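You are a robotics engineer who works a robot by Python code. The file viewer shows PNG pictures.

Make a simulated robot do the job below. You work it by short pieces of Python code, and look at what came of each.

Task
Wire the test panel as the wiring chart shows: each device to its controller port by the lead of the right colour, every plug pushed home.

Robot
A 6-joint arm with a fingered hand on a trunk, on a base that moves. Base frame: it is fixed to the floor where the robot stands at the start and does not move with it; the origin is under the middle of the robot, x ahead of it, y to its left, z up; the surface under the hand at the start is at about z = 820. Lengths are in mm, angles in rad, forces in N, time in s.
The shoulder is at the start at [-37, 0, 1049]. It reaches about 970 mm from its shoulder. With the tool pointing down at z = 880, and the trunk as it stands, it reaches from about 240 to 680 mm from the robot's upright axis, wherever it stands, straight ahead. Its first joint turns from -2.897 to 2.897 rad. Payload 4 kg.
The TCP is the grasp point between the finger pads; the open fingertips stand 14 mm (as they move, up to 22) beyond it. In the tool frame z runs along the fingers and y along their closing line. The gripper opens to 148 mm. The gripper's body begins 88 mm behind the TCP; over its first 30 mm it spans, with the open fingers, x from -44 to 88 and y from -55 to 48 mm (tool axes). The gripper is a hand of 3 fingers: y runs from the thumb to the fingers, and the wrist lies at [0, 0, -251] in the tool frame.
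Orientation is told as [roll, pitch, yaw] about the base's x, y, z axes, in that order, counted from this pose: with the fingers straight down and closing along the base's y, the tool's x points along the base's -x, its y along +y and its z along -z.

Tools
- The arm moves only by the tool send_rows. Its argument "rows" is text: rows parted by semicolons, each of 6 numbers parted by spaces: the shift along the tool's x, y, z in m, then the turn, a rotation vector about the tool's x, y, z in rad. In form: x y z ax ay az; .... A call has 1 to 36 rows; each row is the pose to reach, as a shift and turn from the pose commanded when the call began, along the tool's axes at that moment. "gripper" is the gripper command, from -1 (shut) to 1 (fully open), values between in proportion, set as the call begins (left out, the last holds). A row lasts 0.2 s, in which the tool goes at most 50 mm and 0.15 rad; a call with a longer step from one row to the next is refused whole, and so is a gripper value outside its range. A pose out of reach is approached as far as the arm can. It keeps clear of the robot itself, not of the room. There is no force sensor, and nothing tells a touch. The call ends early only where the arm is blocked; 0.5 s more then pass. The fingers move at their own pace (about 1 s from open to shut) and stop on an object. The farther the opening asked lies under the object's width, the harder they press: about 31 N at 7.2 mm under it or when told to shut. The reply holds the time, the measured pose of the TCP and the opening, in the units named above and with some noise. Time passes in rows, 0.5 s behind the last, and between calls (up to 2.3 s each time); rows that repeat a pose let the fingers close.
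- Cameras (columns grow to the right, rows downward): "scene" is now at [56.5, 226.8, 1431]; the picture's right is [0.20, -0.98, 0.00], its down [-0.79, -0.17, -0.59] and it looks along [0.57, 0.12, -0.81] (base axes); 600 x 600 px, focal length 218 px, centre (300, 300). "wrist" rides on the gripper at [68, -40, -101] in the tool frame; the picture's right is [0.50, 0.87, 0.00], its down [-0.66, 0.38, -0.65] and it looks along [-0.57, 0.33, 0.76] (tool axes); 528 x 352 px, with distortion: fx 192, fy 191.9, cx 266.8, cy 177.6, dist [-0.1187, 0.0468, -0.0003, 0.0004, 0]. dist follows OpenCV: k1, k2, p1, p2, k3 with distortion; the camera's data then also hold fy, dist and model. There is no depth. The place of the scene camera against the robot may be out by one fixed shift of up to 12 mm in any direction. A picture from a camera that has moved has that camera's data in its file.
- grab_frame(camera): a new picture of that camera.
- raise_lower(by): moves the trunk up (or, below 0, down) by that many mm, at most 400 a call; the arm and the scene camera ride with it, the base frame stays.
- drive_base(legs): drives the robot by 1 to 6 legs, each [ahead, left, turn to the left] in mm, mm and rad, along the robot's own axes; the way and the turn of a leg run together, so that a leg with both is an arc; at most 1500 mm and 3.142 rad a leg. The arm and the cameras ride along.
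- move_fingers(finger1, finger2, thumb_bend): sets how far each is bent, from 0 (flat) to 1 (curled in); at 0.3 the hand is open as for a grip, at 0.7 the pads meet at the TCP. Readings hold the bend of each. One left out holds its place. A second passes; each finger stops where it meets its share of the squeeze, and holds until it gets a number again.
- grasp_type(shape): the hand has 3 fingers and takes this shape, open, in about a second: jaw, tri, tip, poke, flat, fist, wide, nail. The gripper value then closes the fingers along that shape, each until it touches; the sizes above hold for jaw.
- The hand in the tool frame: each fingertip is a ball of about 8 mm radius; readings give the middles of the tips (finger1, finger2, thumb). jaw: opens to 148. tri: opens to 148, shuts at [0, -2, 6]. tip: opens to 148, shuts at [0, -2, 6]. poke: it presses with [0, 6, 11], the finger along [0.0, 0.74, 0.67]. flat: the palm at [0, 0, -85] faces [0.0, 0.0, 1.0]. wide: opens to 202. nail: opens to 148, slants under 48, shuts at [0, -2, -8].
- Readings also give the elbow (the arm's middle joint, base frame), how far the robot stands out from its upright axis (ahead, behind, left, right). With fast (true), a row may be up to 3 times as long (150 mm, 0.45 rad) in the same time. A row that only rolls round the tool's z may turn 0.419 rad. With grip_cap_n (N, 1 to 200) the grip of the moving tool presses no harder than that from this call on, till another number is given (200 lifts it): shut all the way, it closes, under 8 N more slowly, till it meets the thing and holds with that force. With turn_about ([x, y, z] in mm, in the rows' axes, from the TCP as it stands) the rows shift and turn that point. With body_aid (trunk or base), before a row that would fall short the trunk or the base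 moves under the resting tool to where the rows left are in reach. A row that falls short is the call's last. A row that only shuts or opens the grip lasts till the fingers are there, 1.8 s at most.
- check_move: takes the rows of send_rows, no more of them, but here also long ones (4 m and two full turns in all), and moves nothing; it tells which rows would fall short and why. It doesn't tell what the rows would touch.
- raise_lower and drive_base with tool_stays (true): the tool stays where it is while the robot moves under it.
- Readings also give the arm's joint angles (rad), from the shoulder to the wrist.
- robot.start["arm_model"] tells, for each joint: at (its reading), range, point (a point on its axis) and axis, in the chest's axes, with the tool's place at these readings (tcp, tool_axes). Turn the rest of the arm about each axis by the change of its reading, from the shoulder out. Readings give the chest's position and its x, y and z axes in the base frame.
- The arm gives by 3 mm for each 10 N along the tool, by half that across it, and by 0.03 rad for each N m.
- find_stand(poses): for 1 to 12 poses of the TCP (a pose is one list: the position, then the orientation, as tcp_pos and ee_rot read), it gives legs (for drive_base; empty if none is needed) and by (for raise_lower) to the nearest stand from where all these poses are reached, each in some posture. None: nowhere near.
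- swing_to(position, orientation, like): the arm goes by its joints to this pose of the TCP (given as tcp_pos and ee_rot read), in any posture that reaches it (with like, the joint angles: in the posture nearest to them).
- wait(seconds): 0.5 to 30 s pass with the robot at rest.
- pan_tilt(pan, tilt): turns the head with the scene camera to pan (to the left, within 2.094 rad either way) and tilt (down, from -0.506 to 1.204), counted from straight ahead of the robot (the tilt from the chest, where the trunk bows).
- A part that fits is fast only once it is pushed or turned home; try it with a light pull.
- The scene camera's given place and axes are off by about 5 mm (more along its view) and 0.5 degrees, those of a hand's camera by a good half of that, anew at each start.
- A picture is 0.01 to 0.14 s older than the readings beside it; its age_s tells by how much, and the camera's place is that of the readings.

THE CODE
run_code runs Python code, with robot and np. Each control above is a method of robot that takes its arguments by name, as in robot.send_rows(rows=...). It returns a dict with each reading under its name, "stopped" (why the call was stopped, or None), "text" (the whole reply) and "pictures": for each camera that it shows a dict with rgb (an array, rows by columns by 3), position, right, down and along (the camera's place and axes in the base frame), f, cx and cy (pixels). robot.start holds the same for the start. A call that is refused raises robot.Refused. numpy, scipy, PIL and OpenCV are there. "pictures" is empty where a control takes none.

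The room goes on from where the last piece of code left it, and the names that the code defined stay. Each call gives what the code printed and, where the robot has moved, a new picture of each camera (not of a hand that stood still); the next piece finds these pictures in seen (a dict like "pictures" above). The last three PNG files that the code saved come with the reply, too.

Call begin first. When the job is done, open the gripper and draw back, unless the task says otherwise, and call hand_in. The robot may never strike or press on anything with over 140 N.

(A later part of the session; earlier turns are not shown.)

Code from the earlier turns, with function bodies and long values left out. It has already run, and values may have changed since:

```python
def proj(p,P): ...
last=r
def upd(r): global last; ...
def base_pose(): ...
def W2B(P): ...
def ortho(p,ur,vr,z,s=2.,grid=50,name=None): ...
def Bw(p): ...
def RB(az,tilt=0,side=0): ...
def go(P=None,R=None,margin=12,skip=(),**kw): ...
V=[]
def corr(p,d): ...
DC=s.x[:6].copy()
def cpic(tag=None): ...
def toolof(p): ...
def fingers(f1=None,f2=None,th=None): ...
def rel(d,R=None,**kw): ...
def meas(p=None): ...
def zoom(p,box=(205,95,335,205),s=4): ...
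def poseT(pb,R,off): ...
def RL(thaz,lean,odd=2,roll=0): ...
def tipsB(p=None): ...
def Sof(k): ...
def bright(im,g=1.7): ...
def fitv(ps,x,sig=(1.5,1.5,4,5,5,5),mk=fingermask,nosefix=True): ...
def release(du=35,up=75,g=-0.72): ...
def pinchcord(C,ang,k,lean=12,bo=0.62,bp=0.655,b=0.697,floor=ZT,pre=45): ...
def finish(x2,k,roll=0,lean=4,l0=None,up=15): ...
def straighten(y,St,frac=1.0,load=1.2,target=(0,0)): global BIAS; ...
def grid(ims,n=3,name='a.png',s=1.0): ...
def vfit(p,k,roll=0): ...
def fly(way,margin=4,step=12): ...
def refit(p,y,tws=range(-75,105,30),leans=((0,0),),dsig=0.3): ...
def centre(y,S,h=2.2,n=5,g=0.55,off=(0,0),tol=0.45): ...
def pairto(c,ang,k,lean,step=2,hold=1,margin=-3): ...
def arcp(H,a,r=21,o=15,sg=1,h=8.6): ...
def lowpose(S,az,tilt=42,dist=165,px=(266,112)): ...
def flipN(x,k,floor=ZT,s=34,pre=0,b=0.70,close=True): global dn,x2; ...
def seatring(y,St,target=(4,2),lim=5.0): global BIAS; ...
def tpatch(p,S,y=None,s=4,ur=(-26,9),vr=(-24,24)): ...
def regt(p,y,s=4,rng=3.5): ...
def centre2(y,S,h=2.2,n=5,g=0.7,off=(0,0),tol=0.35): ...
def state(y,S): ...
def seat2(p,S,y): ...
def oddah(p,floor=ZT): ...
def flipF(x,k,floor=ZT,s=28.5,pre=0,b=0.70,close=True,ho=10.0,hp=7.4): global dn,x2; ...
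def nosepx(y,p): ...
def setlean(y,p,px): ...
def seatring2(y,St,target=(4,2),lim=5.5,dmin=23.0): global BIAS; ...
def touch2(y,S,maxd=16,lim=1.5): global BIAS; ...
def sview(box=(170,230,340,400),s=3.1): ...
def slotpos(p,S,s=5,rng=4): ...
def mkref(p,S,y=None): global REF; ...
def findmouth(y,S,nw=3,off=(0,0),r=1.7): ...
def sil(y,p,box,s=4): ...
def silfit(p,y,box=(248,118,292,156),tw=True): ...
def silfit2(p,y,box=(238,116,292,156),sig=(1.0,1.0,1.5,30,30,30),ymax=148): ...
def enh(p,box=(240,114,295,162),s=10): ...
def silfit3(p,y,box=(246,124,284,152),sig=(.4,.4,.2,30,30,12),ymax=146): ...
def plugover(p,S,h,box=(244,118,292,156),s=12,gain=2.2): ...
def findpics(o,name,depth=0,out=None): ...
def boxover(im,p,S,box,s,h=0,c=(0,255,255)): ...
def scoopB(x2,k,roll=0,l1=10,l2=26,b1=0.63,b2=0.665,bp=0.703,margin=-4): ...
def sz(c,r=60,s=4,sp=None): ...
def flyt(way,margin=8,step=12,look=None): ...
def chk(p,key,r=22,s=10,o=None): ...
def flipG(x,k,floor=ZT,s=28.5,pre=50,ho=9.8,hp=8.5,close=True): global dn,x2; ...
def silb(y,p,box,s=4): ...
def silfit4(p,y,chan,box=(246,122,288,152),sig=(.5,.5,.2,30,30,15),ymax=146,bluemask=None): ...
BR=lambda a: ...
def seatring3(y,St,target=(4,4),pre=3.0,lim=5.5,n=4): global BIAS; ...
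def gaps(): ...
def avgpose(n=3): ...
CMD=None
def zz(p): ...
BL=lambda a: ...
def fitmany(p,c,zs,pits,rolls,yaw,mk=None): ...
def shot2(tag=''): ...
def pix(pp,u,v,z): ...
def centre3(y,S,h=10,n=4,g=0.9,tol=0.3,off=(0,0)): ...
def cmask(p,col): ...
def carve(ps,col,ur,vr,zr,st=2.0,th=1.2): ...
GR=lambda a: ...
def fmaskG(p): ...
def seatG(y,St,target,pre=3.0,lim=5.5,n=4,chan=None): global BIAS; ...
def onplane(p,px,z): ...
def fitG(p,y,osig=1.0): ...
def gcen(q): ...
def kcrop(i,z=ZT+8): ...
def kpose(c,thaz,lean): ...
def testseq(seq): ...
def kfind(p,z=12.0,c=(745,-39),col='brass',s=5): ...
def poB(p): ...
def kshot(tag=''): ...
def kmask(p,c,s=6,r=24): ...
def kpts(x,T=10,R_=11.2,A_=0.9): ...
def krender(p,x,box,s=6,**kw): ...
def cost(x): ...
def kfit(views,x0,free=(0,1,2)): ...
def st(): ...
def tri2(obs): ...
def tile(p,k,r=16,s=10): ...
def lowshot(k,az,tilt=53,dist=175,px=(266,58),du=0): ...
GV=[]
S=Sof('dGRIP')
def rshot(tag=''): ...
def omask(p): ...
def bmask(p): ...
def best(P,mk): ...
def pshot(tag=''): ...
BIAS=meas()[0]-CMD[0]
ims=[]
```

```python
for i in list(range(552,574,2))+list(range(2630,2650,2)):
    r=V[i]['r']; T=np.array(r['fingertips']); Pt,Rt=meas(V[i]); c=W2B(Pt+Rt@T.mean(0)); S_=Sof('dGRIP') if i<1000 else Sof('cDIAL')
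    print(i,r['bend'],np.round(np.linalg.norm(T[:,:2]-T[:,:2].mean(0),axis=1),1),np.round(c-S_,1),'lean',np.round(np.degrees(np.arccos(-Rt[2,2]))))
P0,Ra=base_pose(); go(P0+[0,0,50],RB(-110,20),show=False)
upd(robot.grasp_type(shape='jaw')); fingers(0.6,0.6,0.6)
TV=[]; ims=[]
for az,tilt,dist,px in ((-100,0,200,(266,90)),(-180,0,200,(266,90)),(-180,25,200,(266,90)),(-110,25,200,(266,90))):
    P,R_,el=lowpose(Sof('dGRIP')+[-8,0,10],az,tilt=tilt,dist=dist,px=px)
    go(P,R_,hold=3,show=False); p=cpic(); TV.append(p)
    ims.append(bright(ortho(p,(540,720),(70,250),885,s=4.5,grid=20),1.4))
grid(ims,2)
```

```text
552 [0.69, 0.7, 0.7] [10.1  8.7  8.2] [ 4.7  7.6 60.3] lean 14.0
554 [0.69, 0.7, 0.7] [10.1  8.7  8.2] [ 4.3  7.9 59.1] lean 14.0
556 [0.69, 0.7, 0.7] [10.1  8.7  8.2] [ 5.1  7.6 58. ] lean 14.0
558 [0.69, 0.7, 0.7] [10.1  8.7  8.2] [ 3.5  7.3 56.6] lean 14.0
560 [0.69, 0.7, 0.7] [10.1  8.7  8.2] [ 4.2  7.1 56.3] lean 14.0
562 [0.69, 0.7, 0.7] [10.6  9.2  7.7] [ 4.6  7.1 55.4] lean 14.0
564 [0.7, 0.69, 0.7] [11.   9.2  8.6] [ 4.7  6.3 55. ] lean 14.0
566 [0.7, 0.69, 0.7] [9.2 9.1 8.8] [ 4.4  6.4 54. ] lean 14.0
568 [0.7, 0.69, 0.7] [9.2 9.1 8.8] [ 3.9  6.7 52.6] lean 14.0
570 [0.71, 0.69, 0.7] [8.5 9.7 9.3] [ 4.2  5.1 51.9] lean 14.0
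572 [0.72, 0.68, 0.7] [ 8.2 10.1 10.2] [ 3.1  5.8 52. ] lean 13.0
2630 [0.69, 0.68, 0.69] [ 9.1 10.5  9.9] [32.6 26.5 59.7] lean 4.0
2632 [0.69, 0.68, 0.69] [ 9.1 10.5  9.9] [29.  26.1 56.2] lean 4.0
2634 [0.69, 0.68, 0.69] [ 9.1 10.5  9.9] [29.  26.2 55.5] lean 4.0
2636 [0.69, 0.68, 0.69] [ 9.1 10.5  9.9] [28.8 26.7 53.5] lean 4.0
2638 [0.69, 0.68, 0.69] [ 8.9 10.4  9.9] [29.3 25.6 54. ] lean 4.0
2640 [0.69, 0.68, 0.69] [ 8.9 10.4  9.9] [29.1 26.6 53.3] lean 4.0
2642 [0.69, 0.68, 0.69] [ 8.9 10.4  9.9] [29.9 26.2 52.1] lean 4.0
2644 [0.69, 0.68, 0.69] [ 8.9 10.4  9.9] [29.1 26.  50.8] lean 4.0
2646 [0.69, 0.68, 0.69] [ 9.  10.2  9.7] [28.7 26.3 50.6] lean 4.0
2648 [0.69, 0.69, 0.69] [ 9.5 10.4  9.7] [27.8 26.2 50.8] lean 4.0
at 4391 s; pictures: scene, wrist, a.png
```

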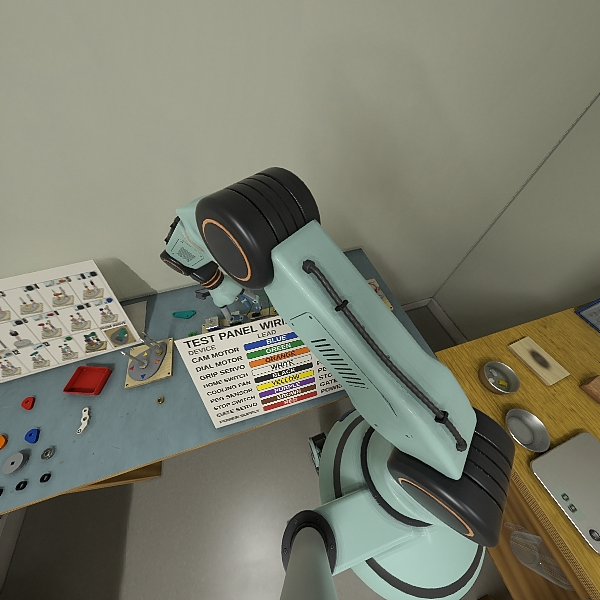

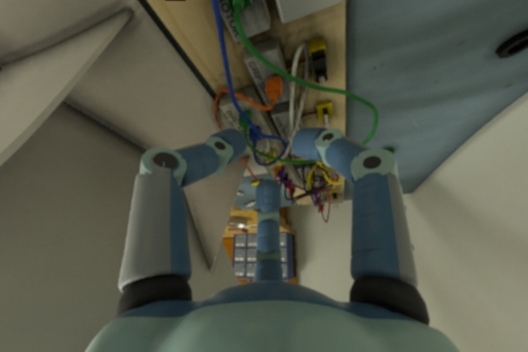

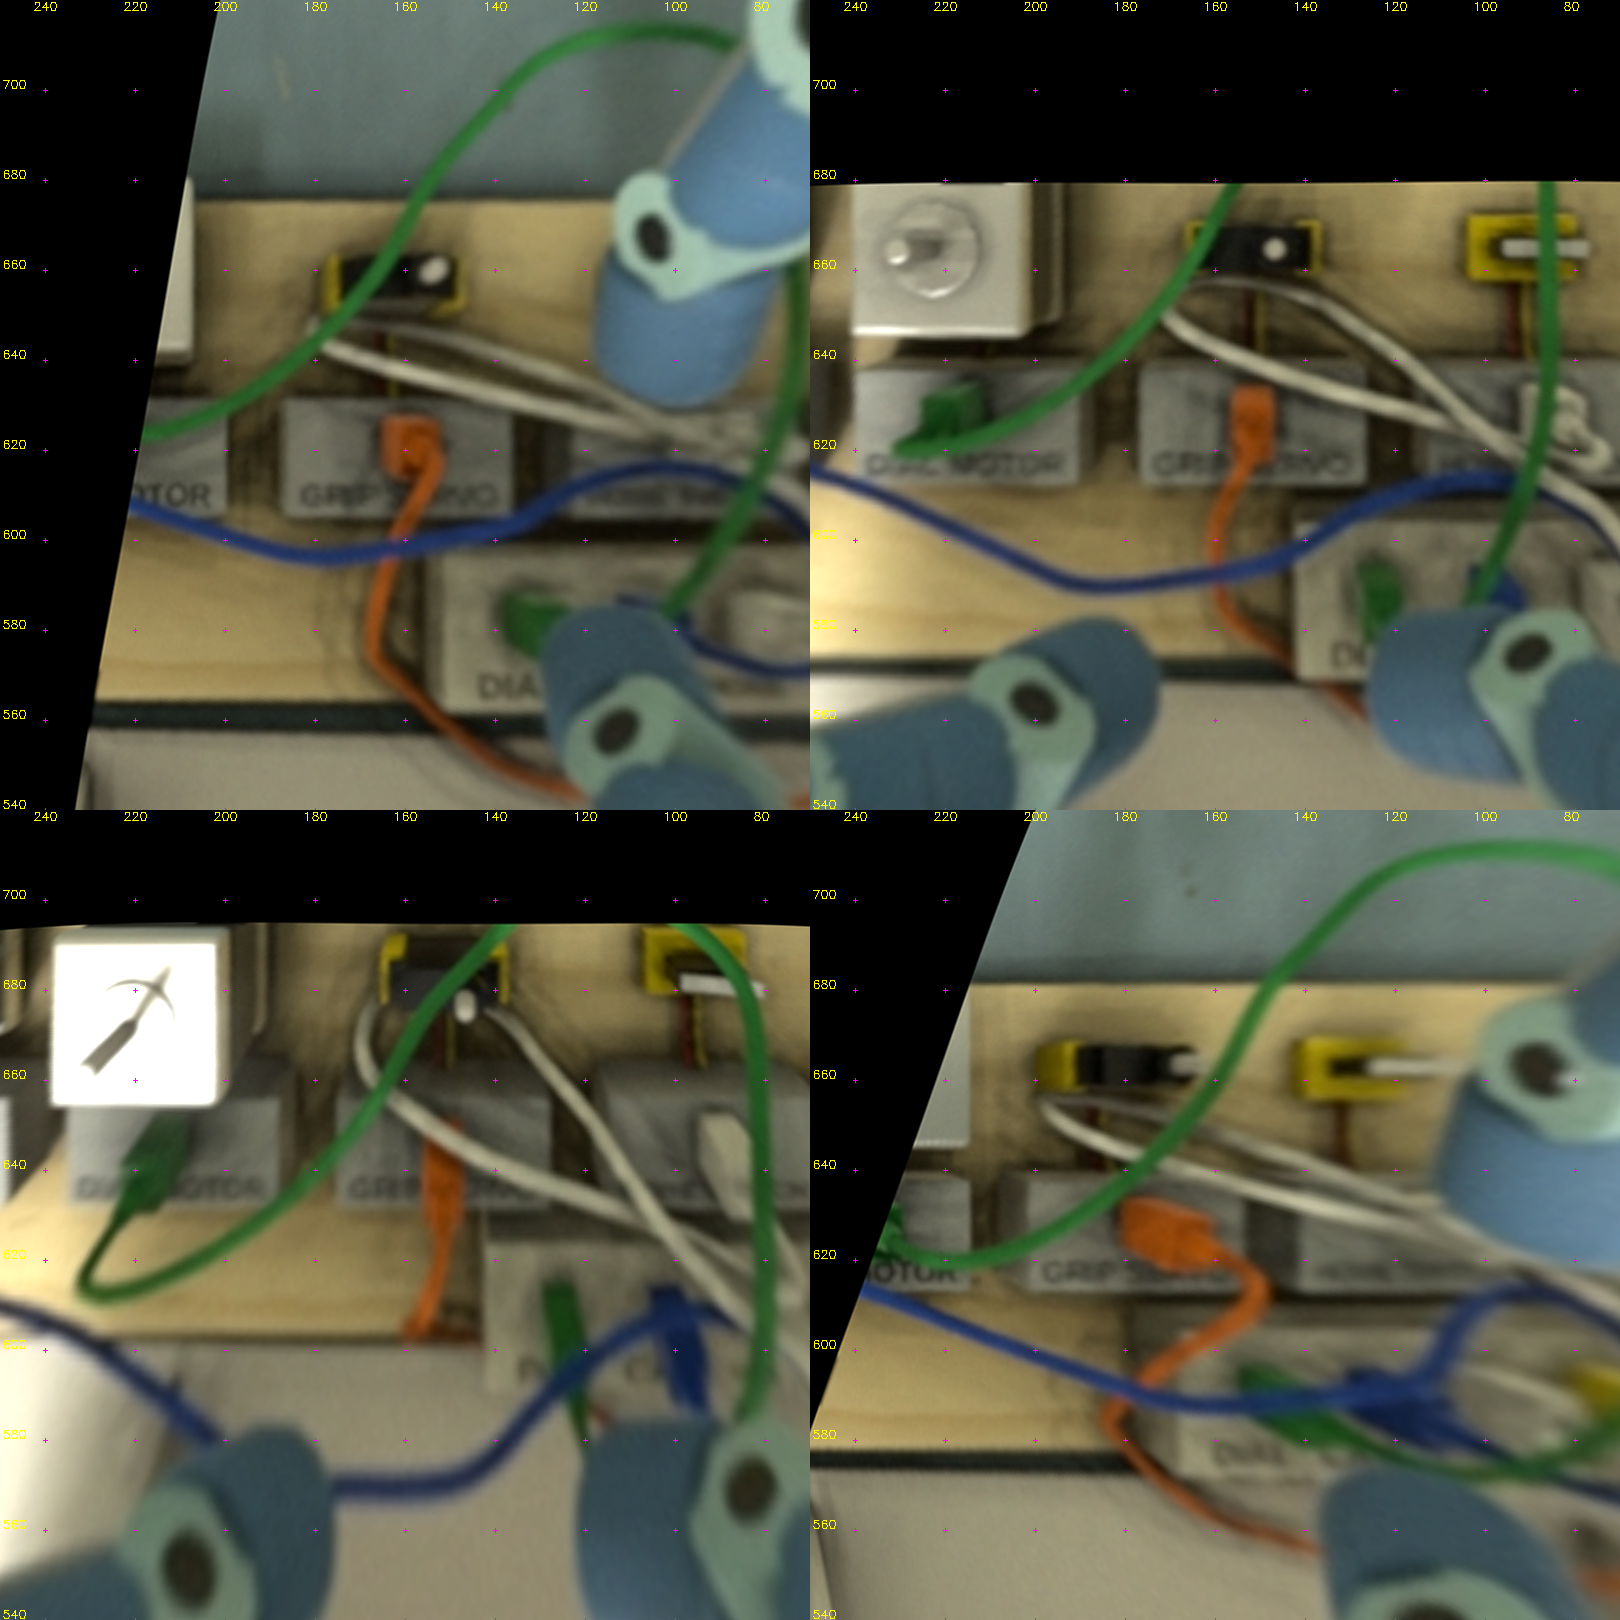

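```python
R=RL(-15,0,0)
go(poseT([626,152.4,955],R,[0,0,6]),R,hold=1,show=False)
fingers(0.662,0.662,0.662); print(gaps())
ims=[]
def rshot(tag=''):
    p=cpic(); box=(205,85,335,205); z=bright(zoom(p,box,4.8),1.5).copy(); ims.append(boxover(z,p,S,box,4.8)); T=tipsB(p)-S; print(tag,np.round(T.mean(0),1),np.round(np.linalg.norm(T[:,:2]-T[:,:2].mean(0),axis=1),1),last['bend']); return p
go(poseT([627,152.4,922],R,[0,0,6]),R,hold=2,show=False,step=12); rshot('922')
go(poseT([627,152.4,905],R,[0,0,6]),R,hold=2,show=False,step=6); rshot('905')
go(poseT([624,152.4,893],R,[0,0,6]),R,hold=2,show=False,step=4); rshot('893')
grid(ims,3)
```

```text
(array([26.6, 26. , 25.1]), [0.66, 0.66, 0.66])
922 [ 6.6 -0.2 69. ] [14.9 15.4 14.6] [0.66, 0.66, 0.66]
905 [ 6.9 -1.1 51. ] [14.9 15.4 14.6] [0.66, 0.66, 0.66]
893 [ 3.4 -0.3 40. ] [14.9 15.4 14.6] [0.66, 0.66, 0.66]
at 4397 s; pictures: scene, wrist, a.png
```

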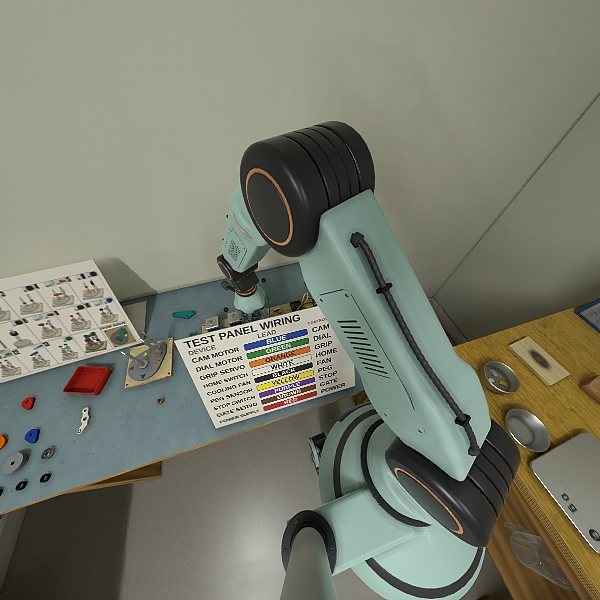

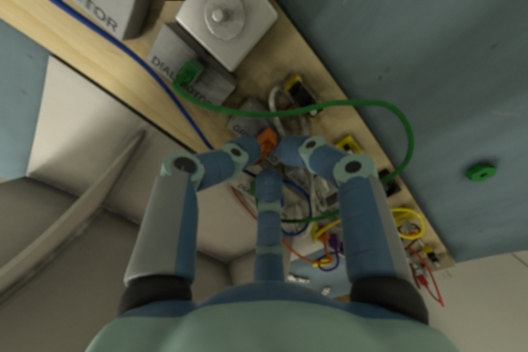

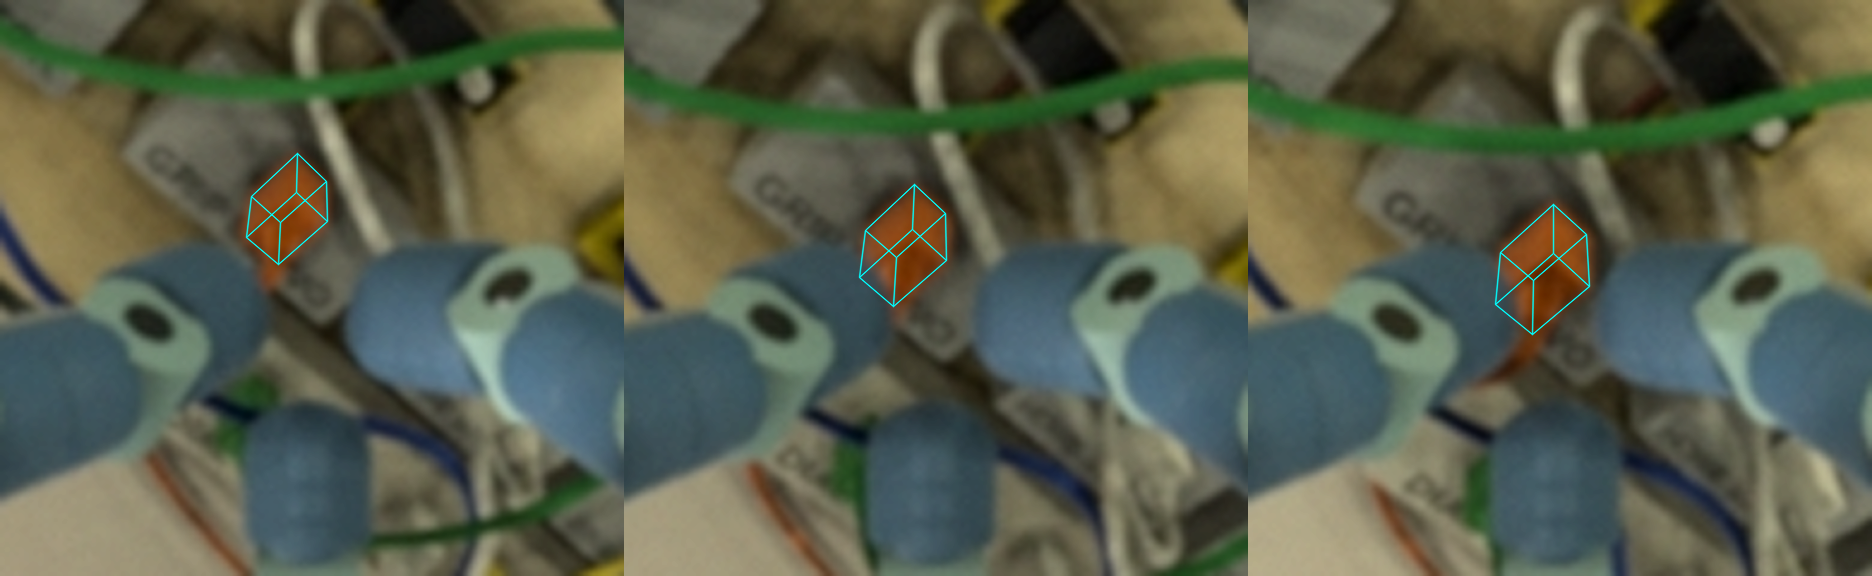

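```python
ims=[]
go(poseT([621,152.6,886],R,[0,0,6]),R,hold=2,show=False,step=3,margin=4); p=rshot('886')
go(poseT([620.5,152.6,882],R,[0,0,6]),R,hold=3,show=False,step=2,margin=3); p=rshot('882')
def plugrel(p):
    x,e,im=fitv([p],[S[0],S[1],S[2],0,0,0],sig=(2,2,.1,4,4,2)); Pt,Rt=toolof(p); c=W2B(Pt+Rt@np.array(last['fingertips']).mean(0))
    print('plug',np.round(x[:3]-S,1),np.round(x[3:],1),'e %.1f'%e,'ring-base',np.round(c-x[:3],1)); return x,c,im
for i in range(2):
    p=cpic(); x,c,im=plugrel(p); rel([0,0,0],show=False)
ims.append(im[0])
grid(ims,3)
```

```text
886 [-0.5 -0.1 33.1] [14.9 15.4 14.6] [0.66, 0.66, 0.66]
882 [-1.7  0.3 29.5] [14.9 15.4 14.6] [0.66, 0.66, 0.66]
plug [-2.  -1.3  0. ] [ 0.7 -1.9 -1.3] e 5.0 ring-base [ 0.2  0.6 30.1]
plug [-2.  -1.1  0. ] [ 0.5 -1.8 -1.4] e 4.9 ring-base [ 0.2  0.6 30.2]
at 4400 s; pictures: scene, wrist, a.png
```

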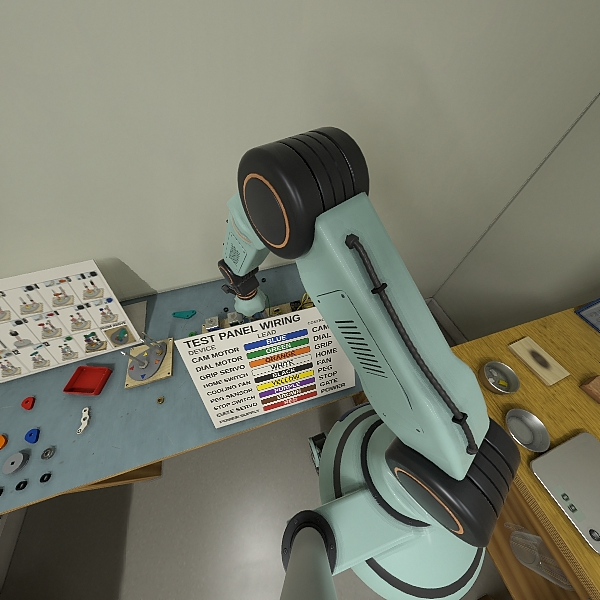

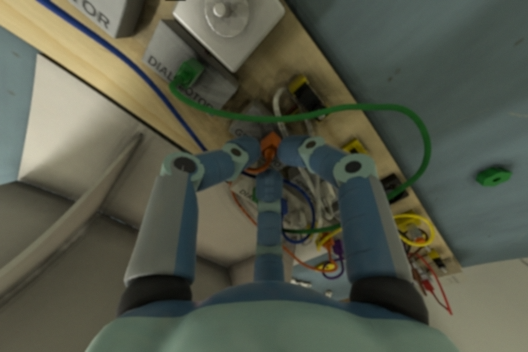

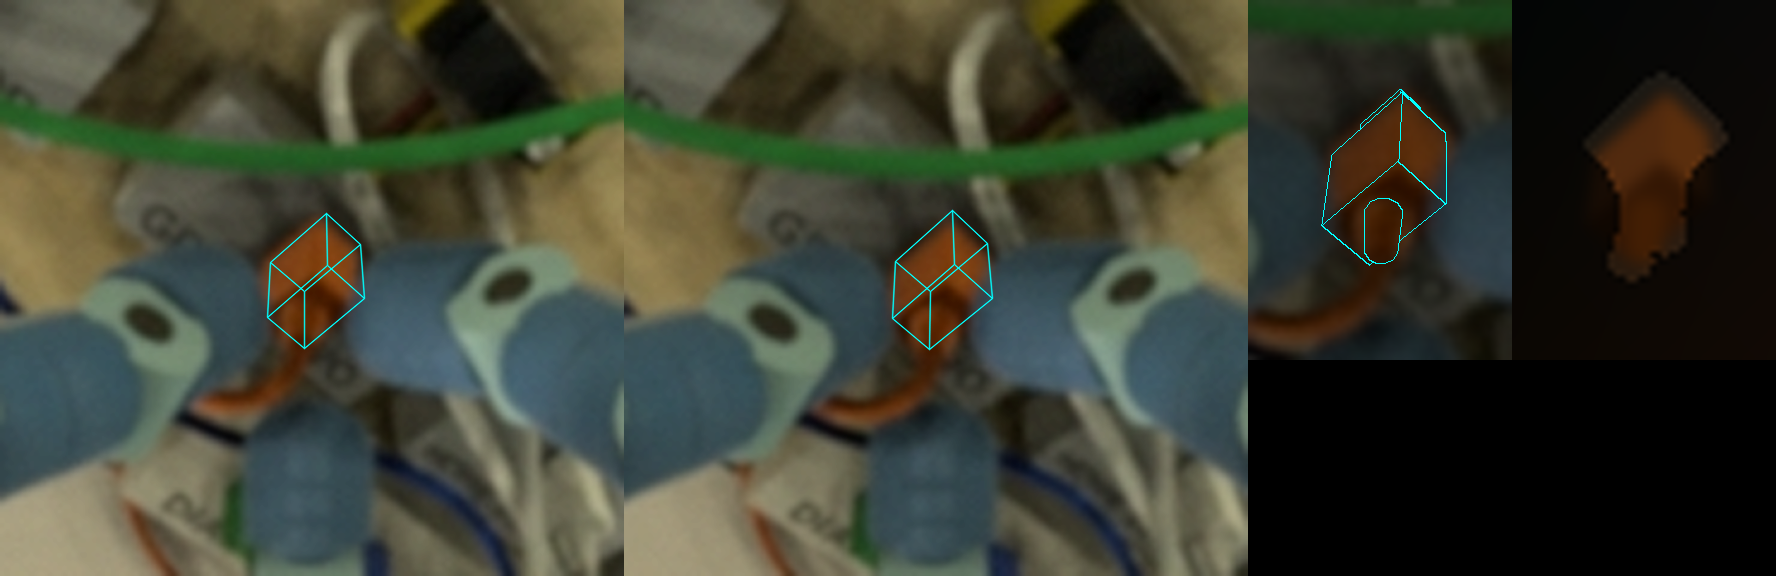

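```python
ims=[]
rel(Bw([0.8,-0.2,-1.5]),hold=2,show=False)
fingers(0.688,0.688,0.688); p=rshot('closed'); plugrel(p)
B_=[]
for i in range(3):
    rel([0,0,0],show=False); B_.append(meas()[0]-CMD[0])
BIAS=np.mean(B_,0); print(np.round(B_,1))
for i in range(10):
    rel([0,0,-1.3],hold=2,show=False); p=cpic(); er=W2B(meas(p)[0]-CMD[0]-BIAS); T=tipsB(p)-S; rr=np.linalg.norm(T[:,:2]-T[:,:2].mean(0),axis=1)
    print(i,'ring',np.round(T.mean(0),1),'r',np.round(rr,1),'er',np.round(er,1),last['bend'])
    if i==3: rshot()
    if er[2]>4.8 or T[:,2].mean()<20 or rr.mean()>12.3: break
p=rshot('end'); plugrel(p)
grid(ims,3)
```

```text
closed [ 0.5 -0.3 28.3] [11.7 11.4 11.9] [0.68, 0.68, 0.68]
plug [-1.6 -1.   0. ] [ 1.4 -1.1 -1.6] e 4.5 ring-base [ 1.4  0.1 28.1]
[[ 0.4 -0.5  0.4]
 [ 0.4 -0.5  0.4]
 [ 0.4 -0.5  0.4]]
0 ring [-0.2  1.  26.3] r [11.7 11.4 11.9] er [-0.7  1.4 -0.7] [0.68, 0.68, 0.68]
1 ring [-0.4  0.4 24.6] r [11.6 12.1 12.3] er [-0.9  1.2 -1.1] [0.68, 0.68, 0.68]
2 ring [ 0.1  0.7 23. ] r [11.4 11.9 12.4] er [-0.5  1.5 -1.2] [0.68, 0.68, 0.68]
3 ring [ 0.8  0.5 21.5] r [11.4 11.9 12.4] er [ 0.2  1.3 -1.4] [0.68, 0.68, 0.68]
 [ 0.8  0.5 21.5] [11.4 11.9 12.4] [0.68, 0.68, 0.68]
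4 ring [ 0.3  0.9 20.8] r [11.  12.  11.7] er [-0.2  1.   0.1] [0.68, 0.68, 0.68]
5 ring [ 0.5 -0.8 20.2] r [12.1 12.3 12. ] er [-0.6 -0.6  0.6] [0.67, 0.68, 0.68]
6 ring [-0.5  1.2 21.1] r [10.  10.7 11.1] er [-0.5  0.8  0.5] [0.7, 0.69, 0.67]
7 ring [ 1.1  0.  20.9] r [10.3 11.4 12. ] er [0.5 0.2 4.2] [0.68, 0.68, 0.69]
8 ring [ 0.6  0.4 18.9] r [12.8 11.7 12.1] er [-0.6  1.2  1.5] [0.67, 0.69, 0.66]
end [ 0.6  0.4 18.9] [12.8 11.7 12.1] [0.67, 0.69, 0.66]
plug [-1.3  1.1 -0. ] [ 0.6 -1.1 -0.1] e 3.4 ring-base [ 1.3 -1.1 19. ]
at 4411 s; pictures: scene, wrist, a.png
```

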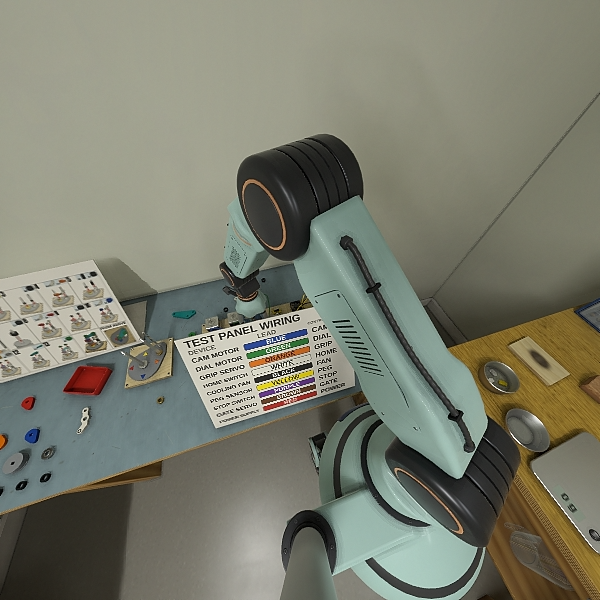

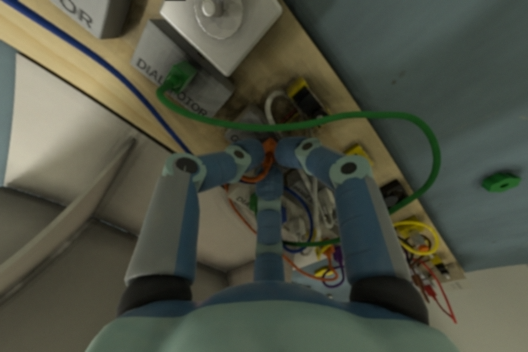

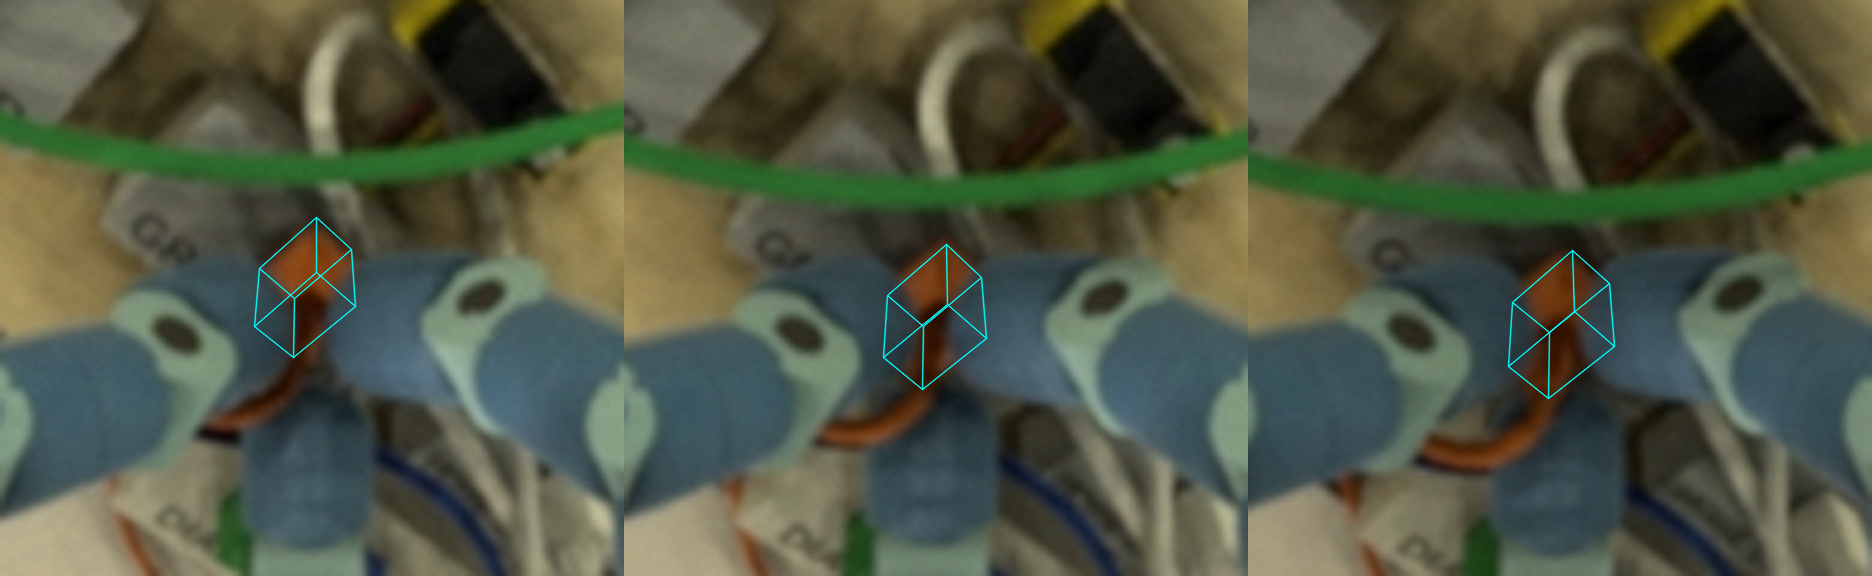

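```python
ims=[]
fingers(0.655,0.655,0.655); p=rshot('open')
go(poseT([620.6,152.4,881],R,[0,0,6]),R,hold=2,show=False,step=3,margin=-3); p=rshot('up'); plugrel(p)
fingers(0.68,0.68,0.68); fingers(0.705,0.705,0.705); p=rshot('closed'); plugrel(p)
grid(ims,3)
```

```text
open [ 0.7 -0.3 16.6] [16.9 16.7 17.1] [0.65, 0.65, 0.65]
up [-1.4  0.2 27.9] [17.5 17.  16.6] [0.65, 0.65, 0.65]
plug [-1.3 -0.6  0. ] [-1.8 -2.   0.3] e 4.9 ring-base [-0.7  0.5 28.1]
closed [-1.  -0.1 28.6] [8.5 8.9 8.4] [0.7, 0.69, 0.7]
plug [-1.2 -0.9  0. ] [-1.7 -2.6 -0. ] e 5.5 ring-base [-0.5  0.6 28.7]
at 4416 s; pictures: scene, wrist, a.png
```

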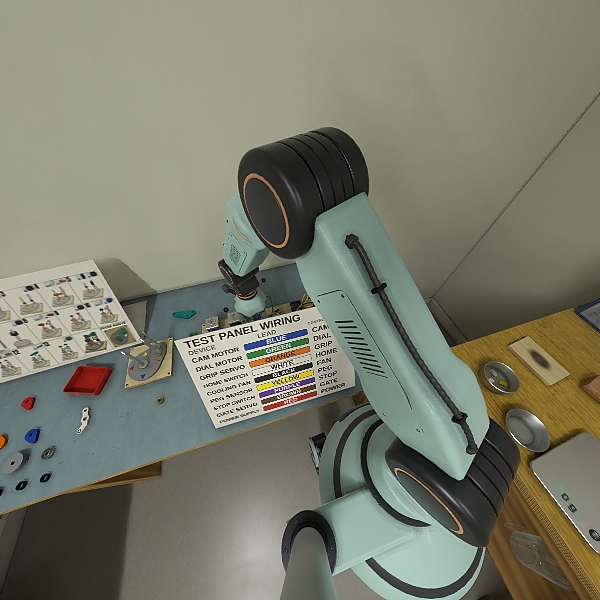

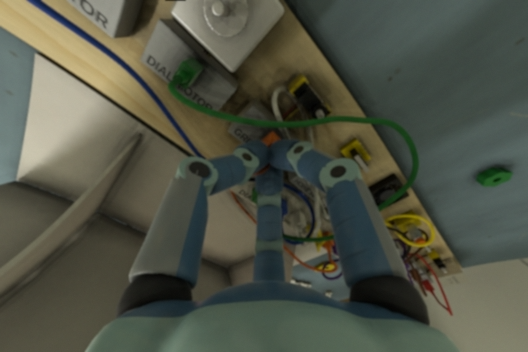

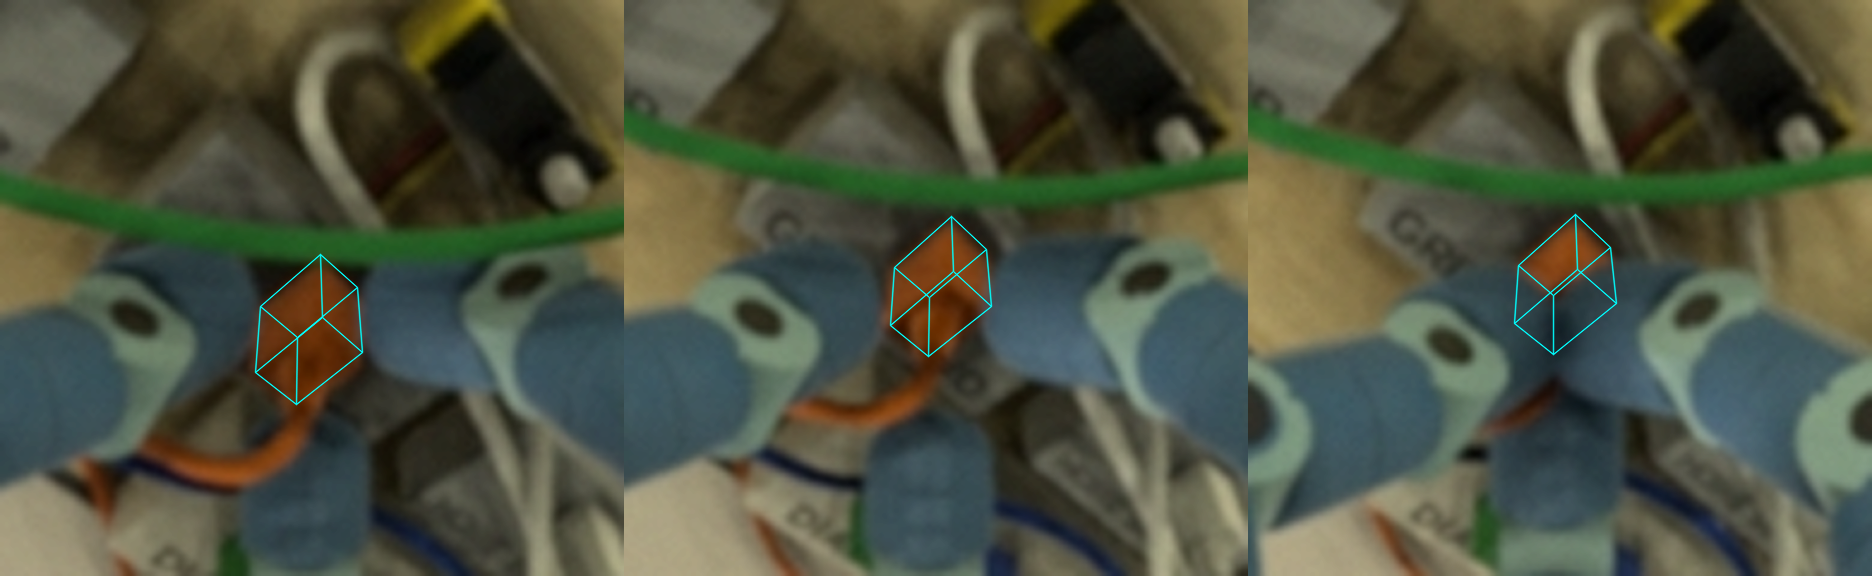

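```python
ims=[]
rel(Bw([0.5,-0.4,0]),hold=2,show=False)
BIAS=np.array([0,0,-0.5])
for i in range(10):
    rel([0,0,-1.4],hold=2,show=False); p=cpic(); er=W2B(meas(p)[0]-CMD[0]-BIAS); T=tipsB(p)-S; rr=np.linalg.norm(T[:,:2]-T[:,:2].mean(0),axis=1)
    print(i,'ring',np.round(T.mean(0),1),'r',np.round(rr,1),'er',np.round(er,1),last['bend'])
    if i==3: rshot()
    if er[2]>5.3 or T[:,2].mean()<20 or rr.mean()>12.3: break
p=rshot('end')
rel([0,0,max(0,er[2]-0.5)],hold=2,show=False,step=2); p=rshot('relaxed')
grid(ims,3)
```

```text
0 ring [-0.1 -0.4 27.5] r [8.6 8.6 8.1] er [-0.2  0.1  0.9] [0.7, 0.69, 0.7]
1 ring [ 0.3 -0.8 27.9] r [8.8 8.9 8.3] er [ 0.1 -0.1  2.8] [0.69, 0.69, 0.7]
2 ring [ 0.  -0.3 27.8] r [8.5 8.  8.9] er [-0.  -0.3  4.1] [0.7, 0.7, 0.69]
3 ring [-0.1 -0.6 26.5] r [8.4 9.3 9.3] er [0.2 0.7 4.4] [0.69, 0.69, 0.7]
 [-0.1 -0.6 26.5] [8.4 9.3 9.3] [0.69, 0.69, 0.7]
4 ring [ 0.2 -0.9 26.2] r [8.4 9.3 9.3] er [0.5 0.4 5.5] [0.69, 0.69, 0.7]
end [ 0.2 -0.9 26.2] [8.4 9.3 9.3] [0.69, 0.69, 0.7]
relaxed [ 0.1  0.7 27.1] [9.3 9.3 9.8] [0.7, 0.7, 0.68]
at 4422 s; pictures: scene, wrist, a.png
```

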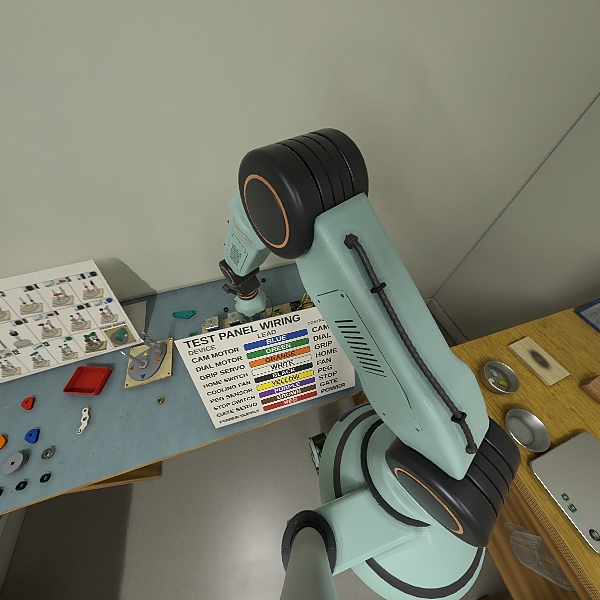

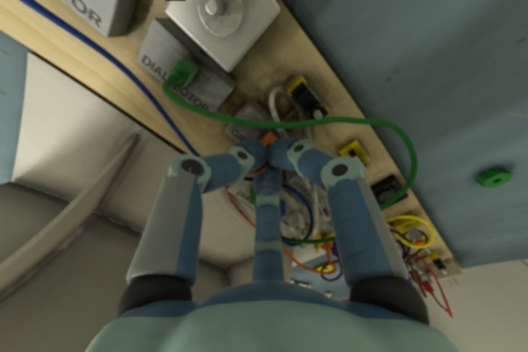

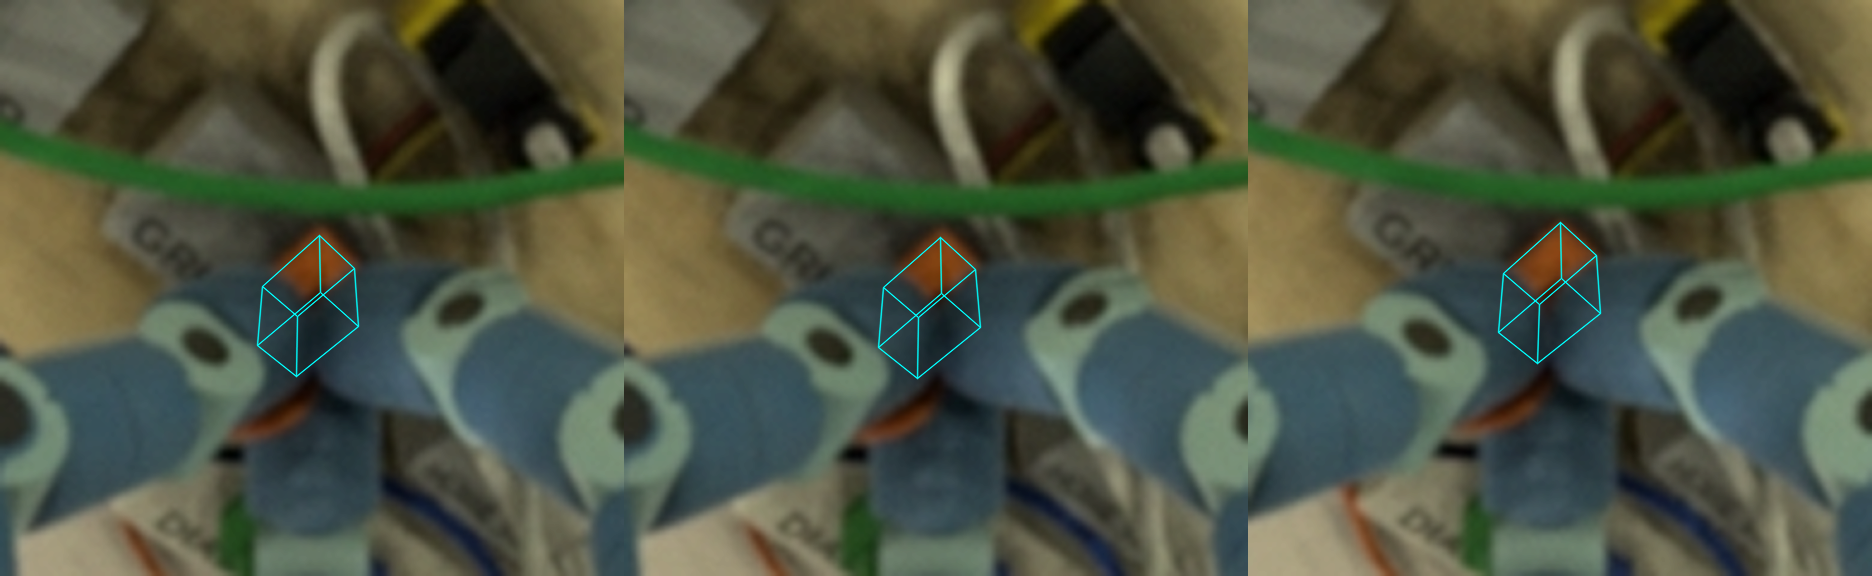

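```python
ims=[]
fingers(0.675,0.675,0.675); fingers(0.65,0.65,0.65); rshot('open')
go(poseT([624,152.4,893],R,[0,0,6]),R,hold=1,show=False,step=3,margin=-3); rshot('893')
go(poseT([627,152.4,915],R,[0,0,6]),R,hold=1,show=False,step=6); 
go(poseT([627,152.4,960],R,[0,0,6]),R,hold=2,show=False,step=12); rshot('960')
grid(ims,3,'a.png')
ims=[]
fingers(0.6,0.6,0.6)
for az in (-97,-105,-205):
    if az==-205: go(poseT([650,152,1000],RB(-150,20),[0,0,6]),RB(-150,20),show=False)
    p=lowshot('dGRIP',az,tilt=50 if az<-200 else 52,dist=175); GV.append(p); ims.append(tile(p,'dGRIP',r=30,s=8))
grid(ims,3,'b.png')
```

```text
open [-0.4 -0.8 26.2] [17.3 17.6 16.6] [0.65, 0.65, 0.65]
893 [ 1.2 -0.2 40.4] [17.3 17.6 16.6] [0.65, 0.65, 0.65]
960 [  5.6   0.7 107.2] [17.3 17.6 16.6] [0.65, 0.65, 0.65]
dGRIP -97 [626. 171. 942.] 30
dGRIP -105 [628. 170. 942.] 30
dGRIP -205 [634. 143. 943.] 32
at 4441 s; pictures: scene, wrist, a.png, b.png
```

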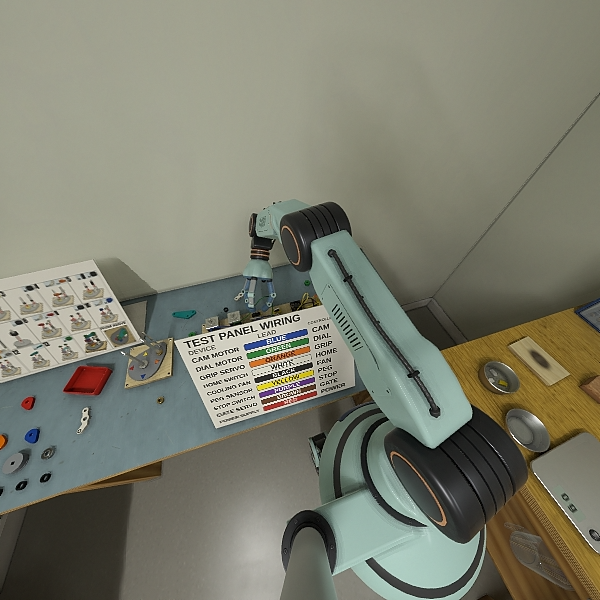

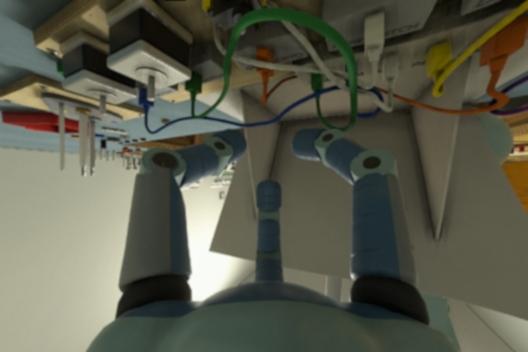

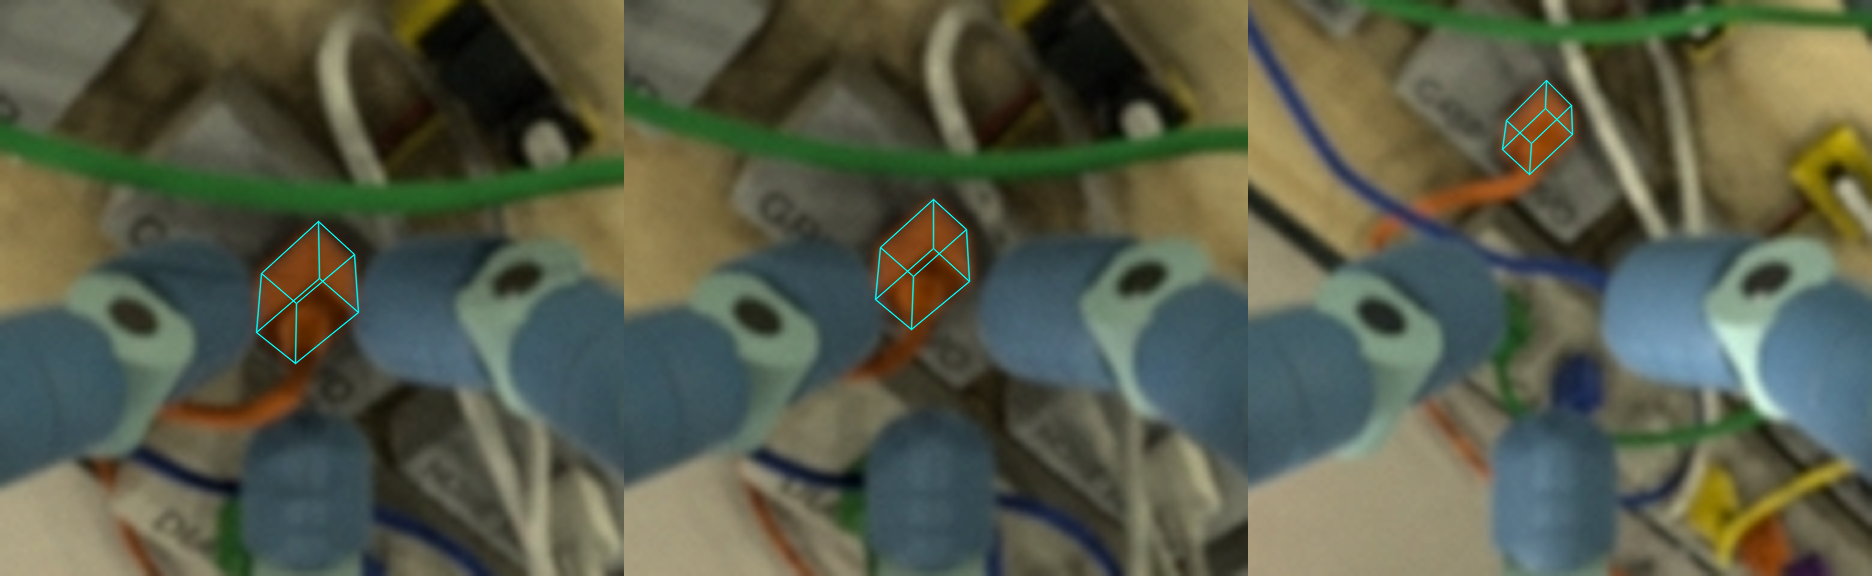

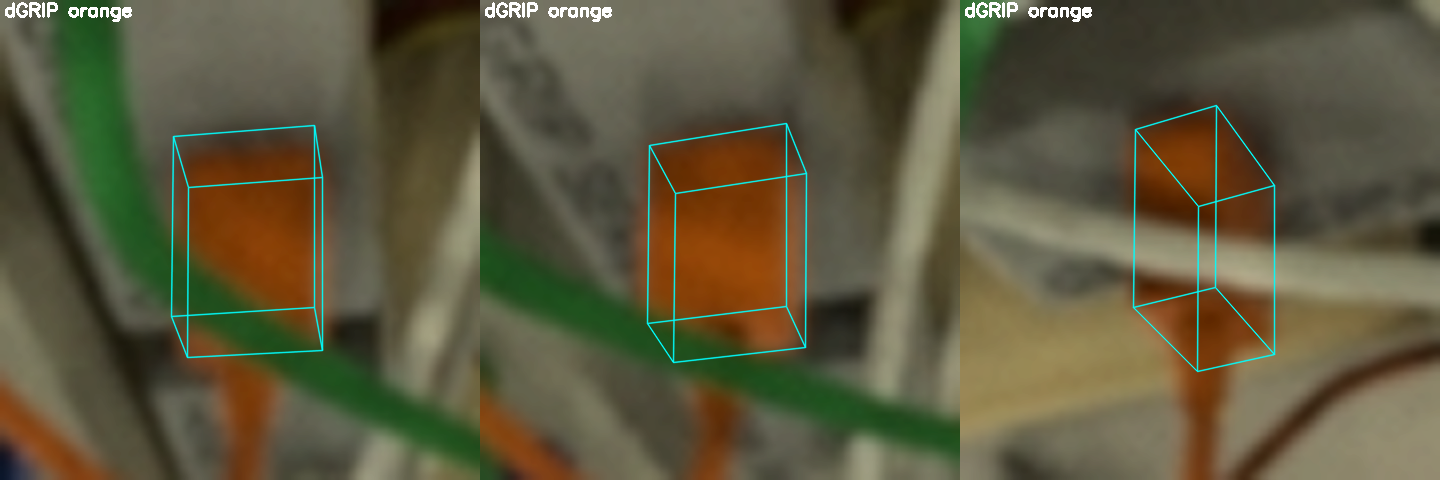

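```python
P0,Ra=base_pose(); go(P0+[0,0,40],Ra,show=False)
SV2=[]
for v in (265,170,90,20):
    P,R_,el=lowpose(np.array([592,v,857.]),-180,tilt=30,dist=215,px=(266,92))
    go(P,R_,hold=3,show=False); p=cpic(); SV2.append((v,p))
ims=[]
for k,i in (('dCAM',0),('dDIAL',0),('dGRIP',1),('dHOME',2),('cDIAL',1),('cCAM',1),('cHOME',3),('cPEG',2),('cGRIP',2),('dFAN',2)):
    ims.append(tile(SV2[i][1],k,r=19,s=10))
grid(ims,5,'a.png')
# early pictures of the bare controller / device labels
def bestpic(pt,n=200):
    W=Bw(pt); b=None
    for i,p in enumerate(V[:n]):
        d=W-p['position']; L=np.linalg.norm(d)
        if d@p['along']/L<0.75 or -d[2]/L<0.7: continue
        q=proj(p,W)
        if q[1]>125 and 150<q[0]<390: continue
        if b is None or L<b[0]: b=(L,i)
    return b
ims=[]
for v in (90,0,-90):
    b=bestpic([570,v,852.6]); print(b)
    ims.append(bright(ortho(corr(V[b[1]],DC),(545,600),(v-45,v+45),852.6,s=6.5,grid=30),1.2))
grid(ims,3,'b.png')
```

```text
(np.float64(176.04888873203495), 1)
(np.float64(224.1416447104317), 6)
(np.float64(78.54173153621485), 142)
at 4447 s; pictures: scene, wrist, a.png, b.png
```

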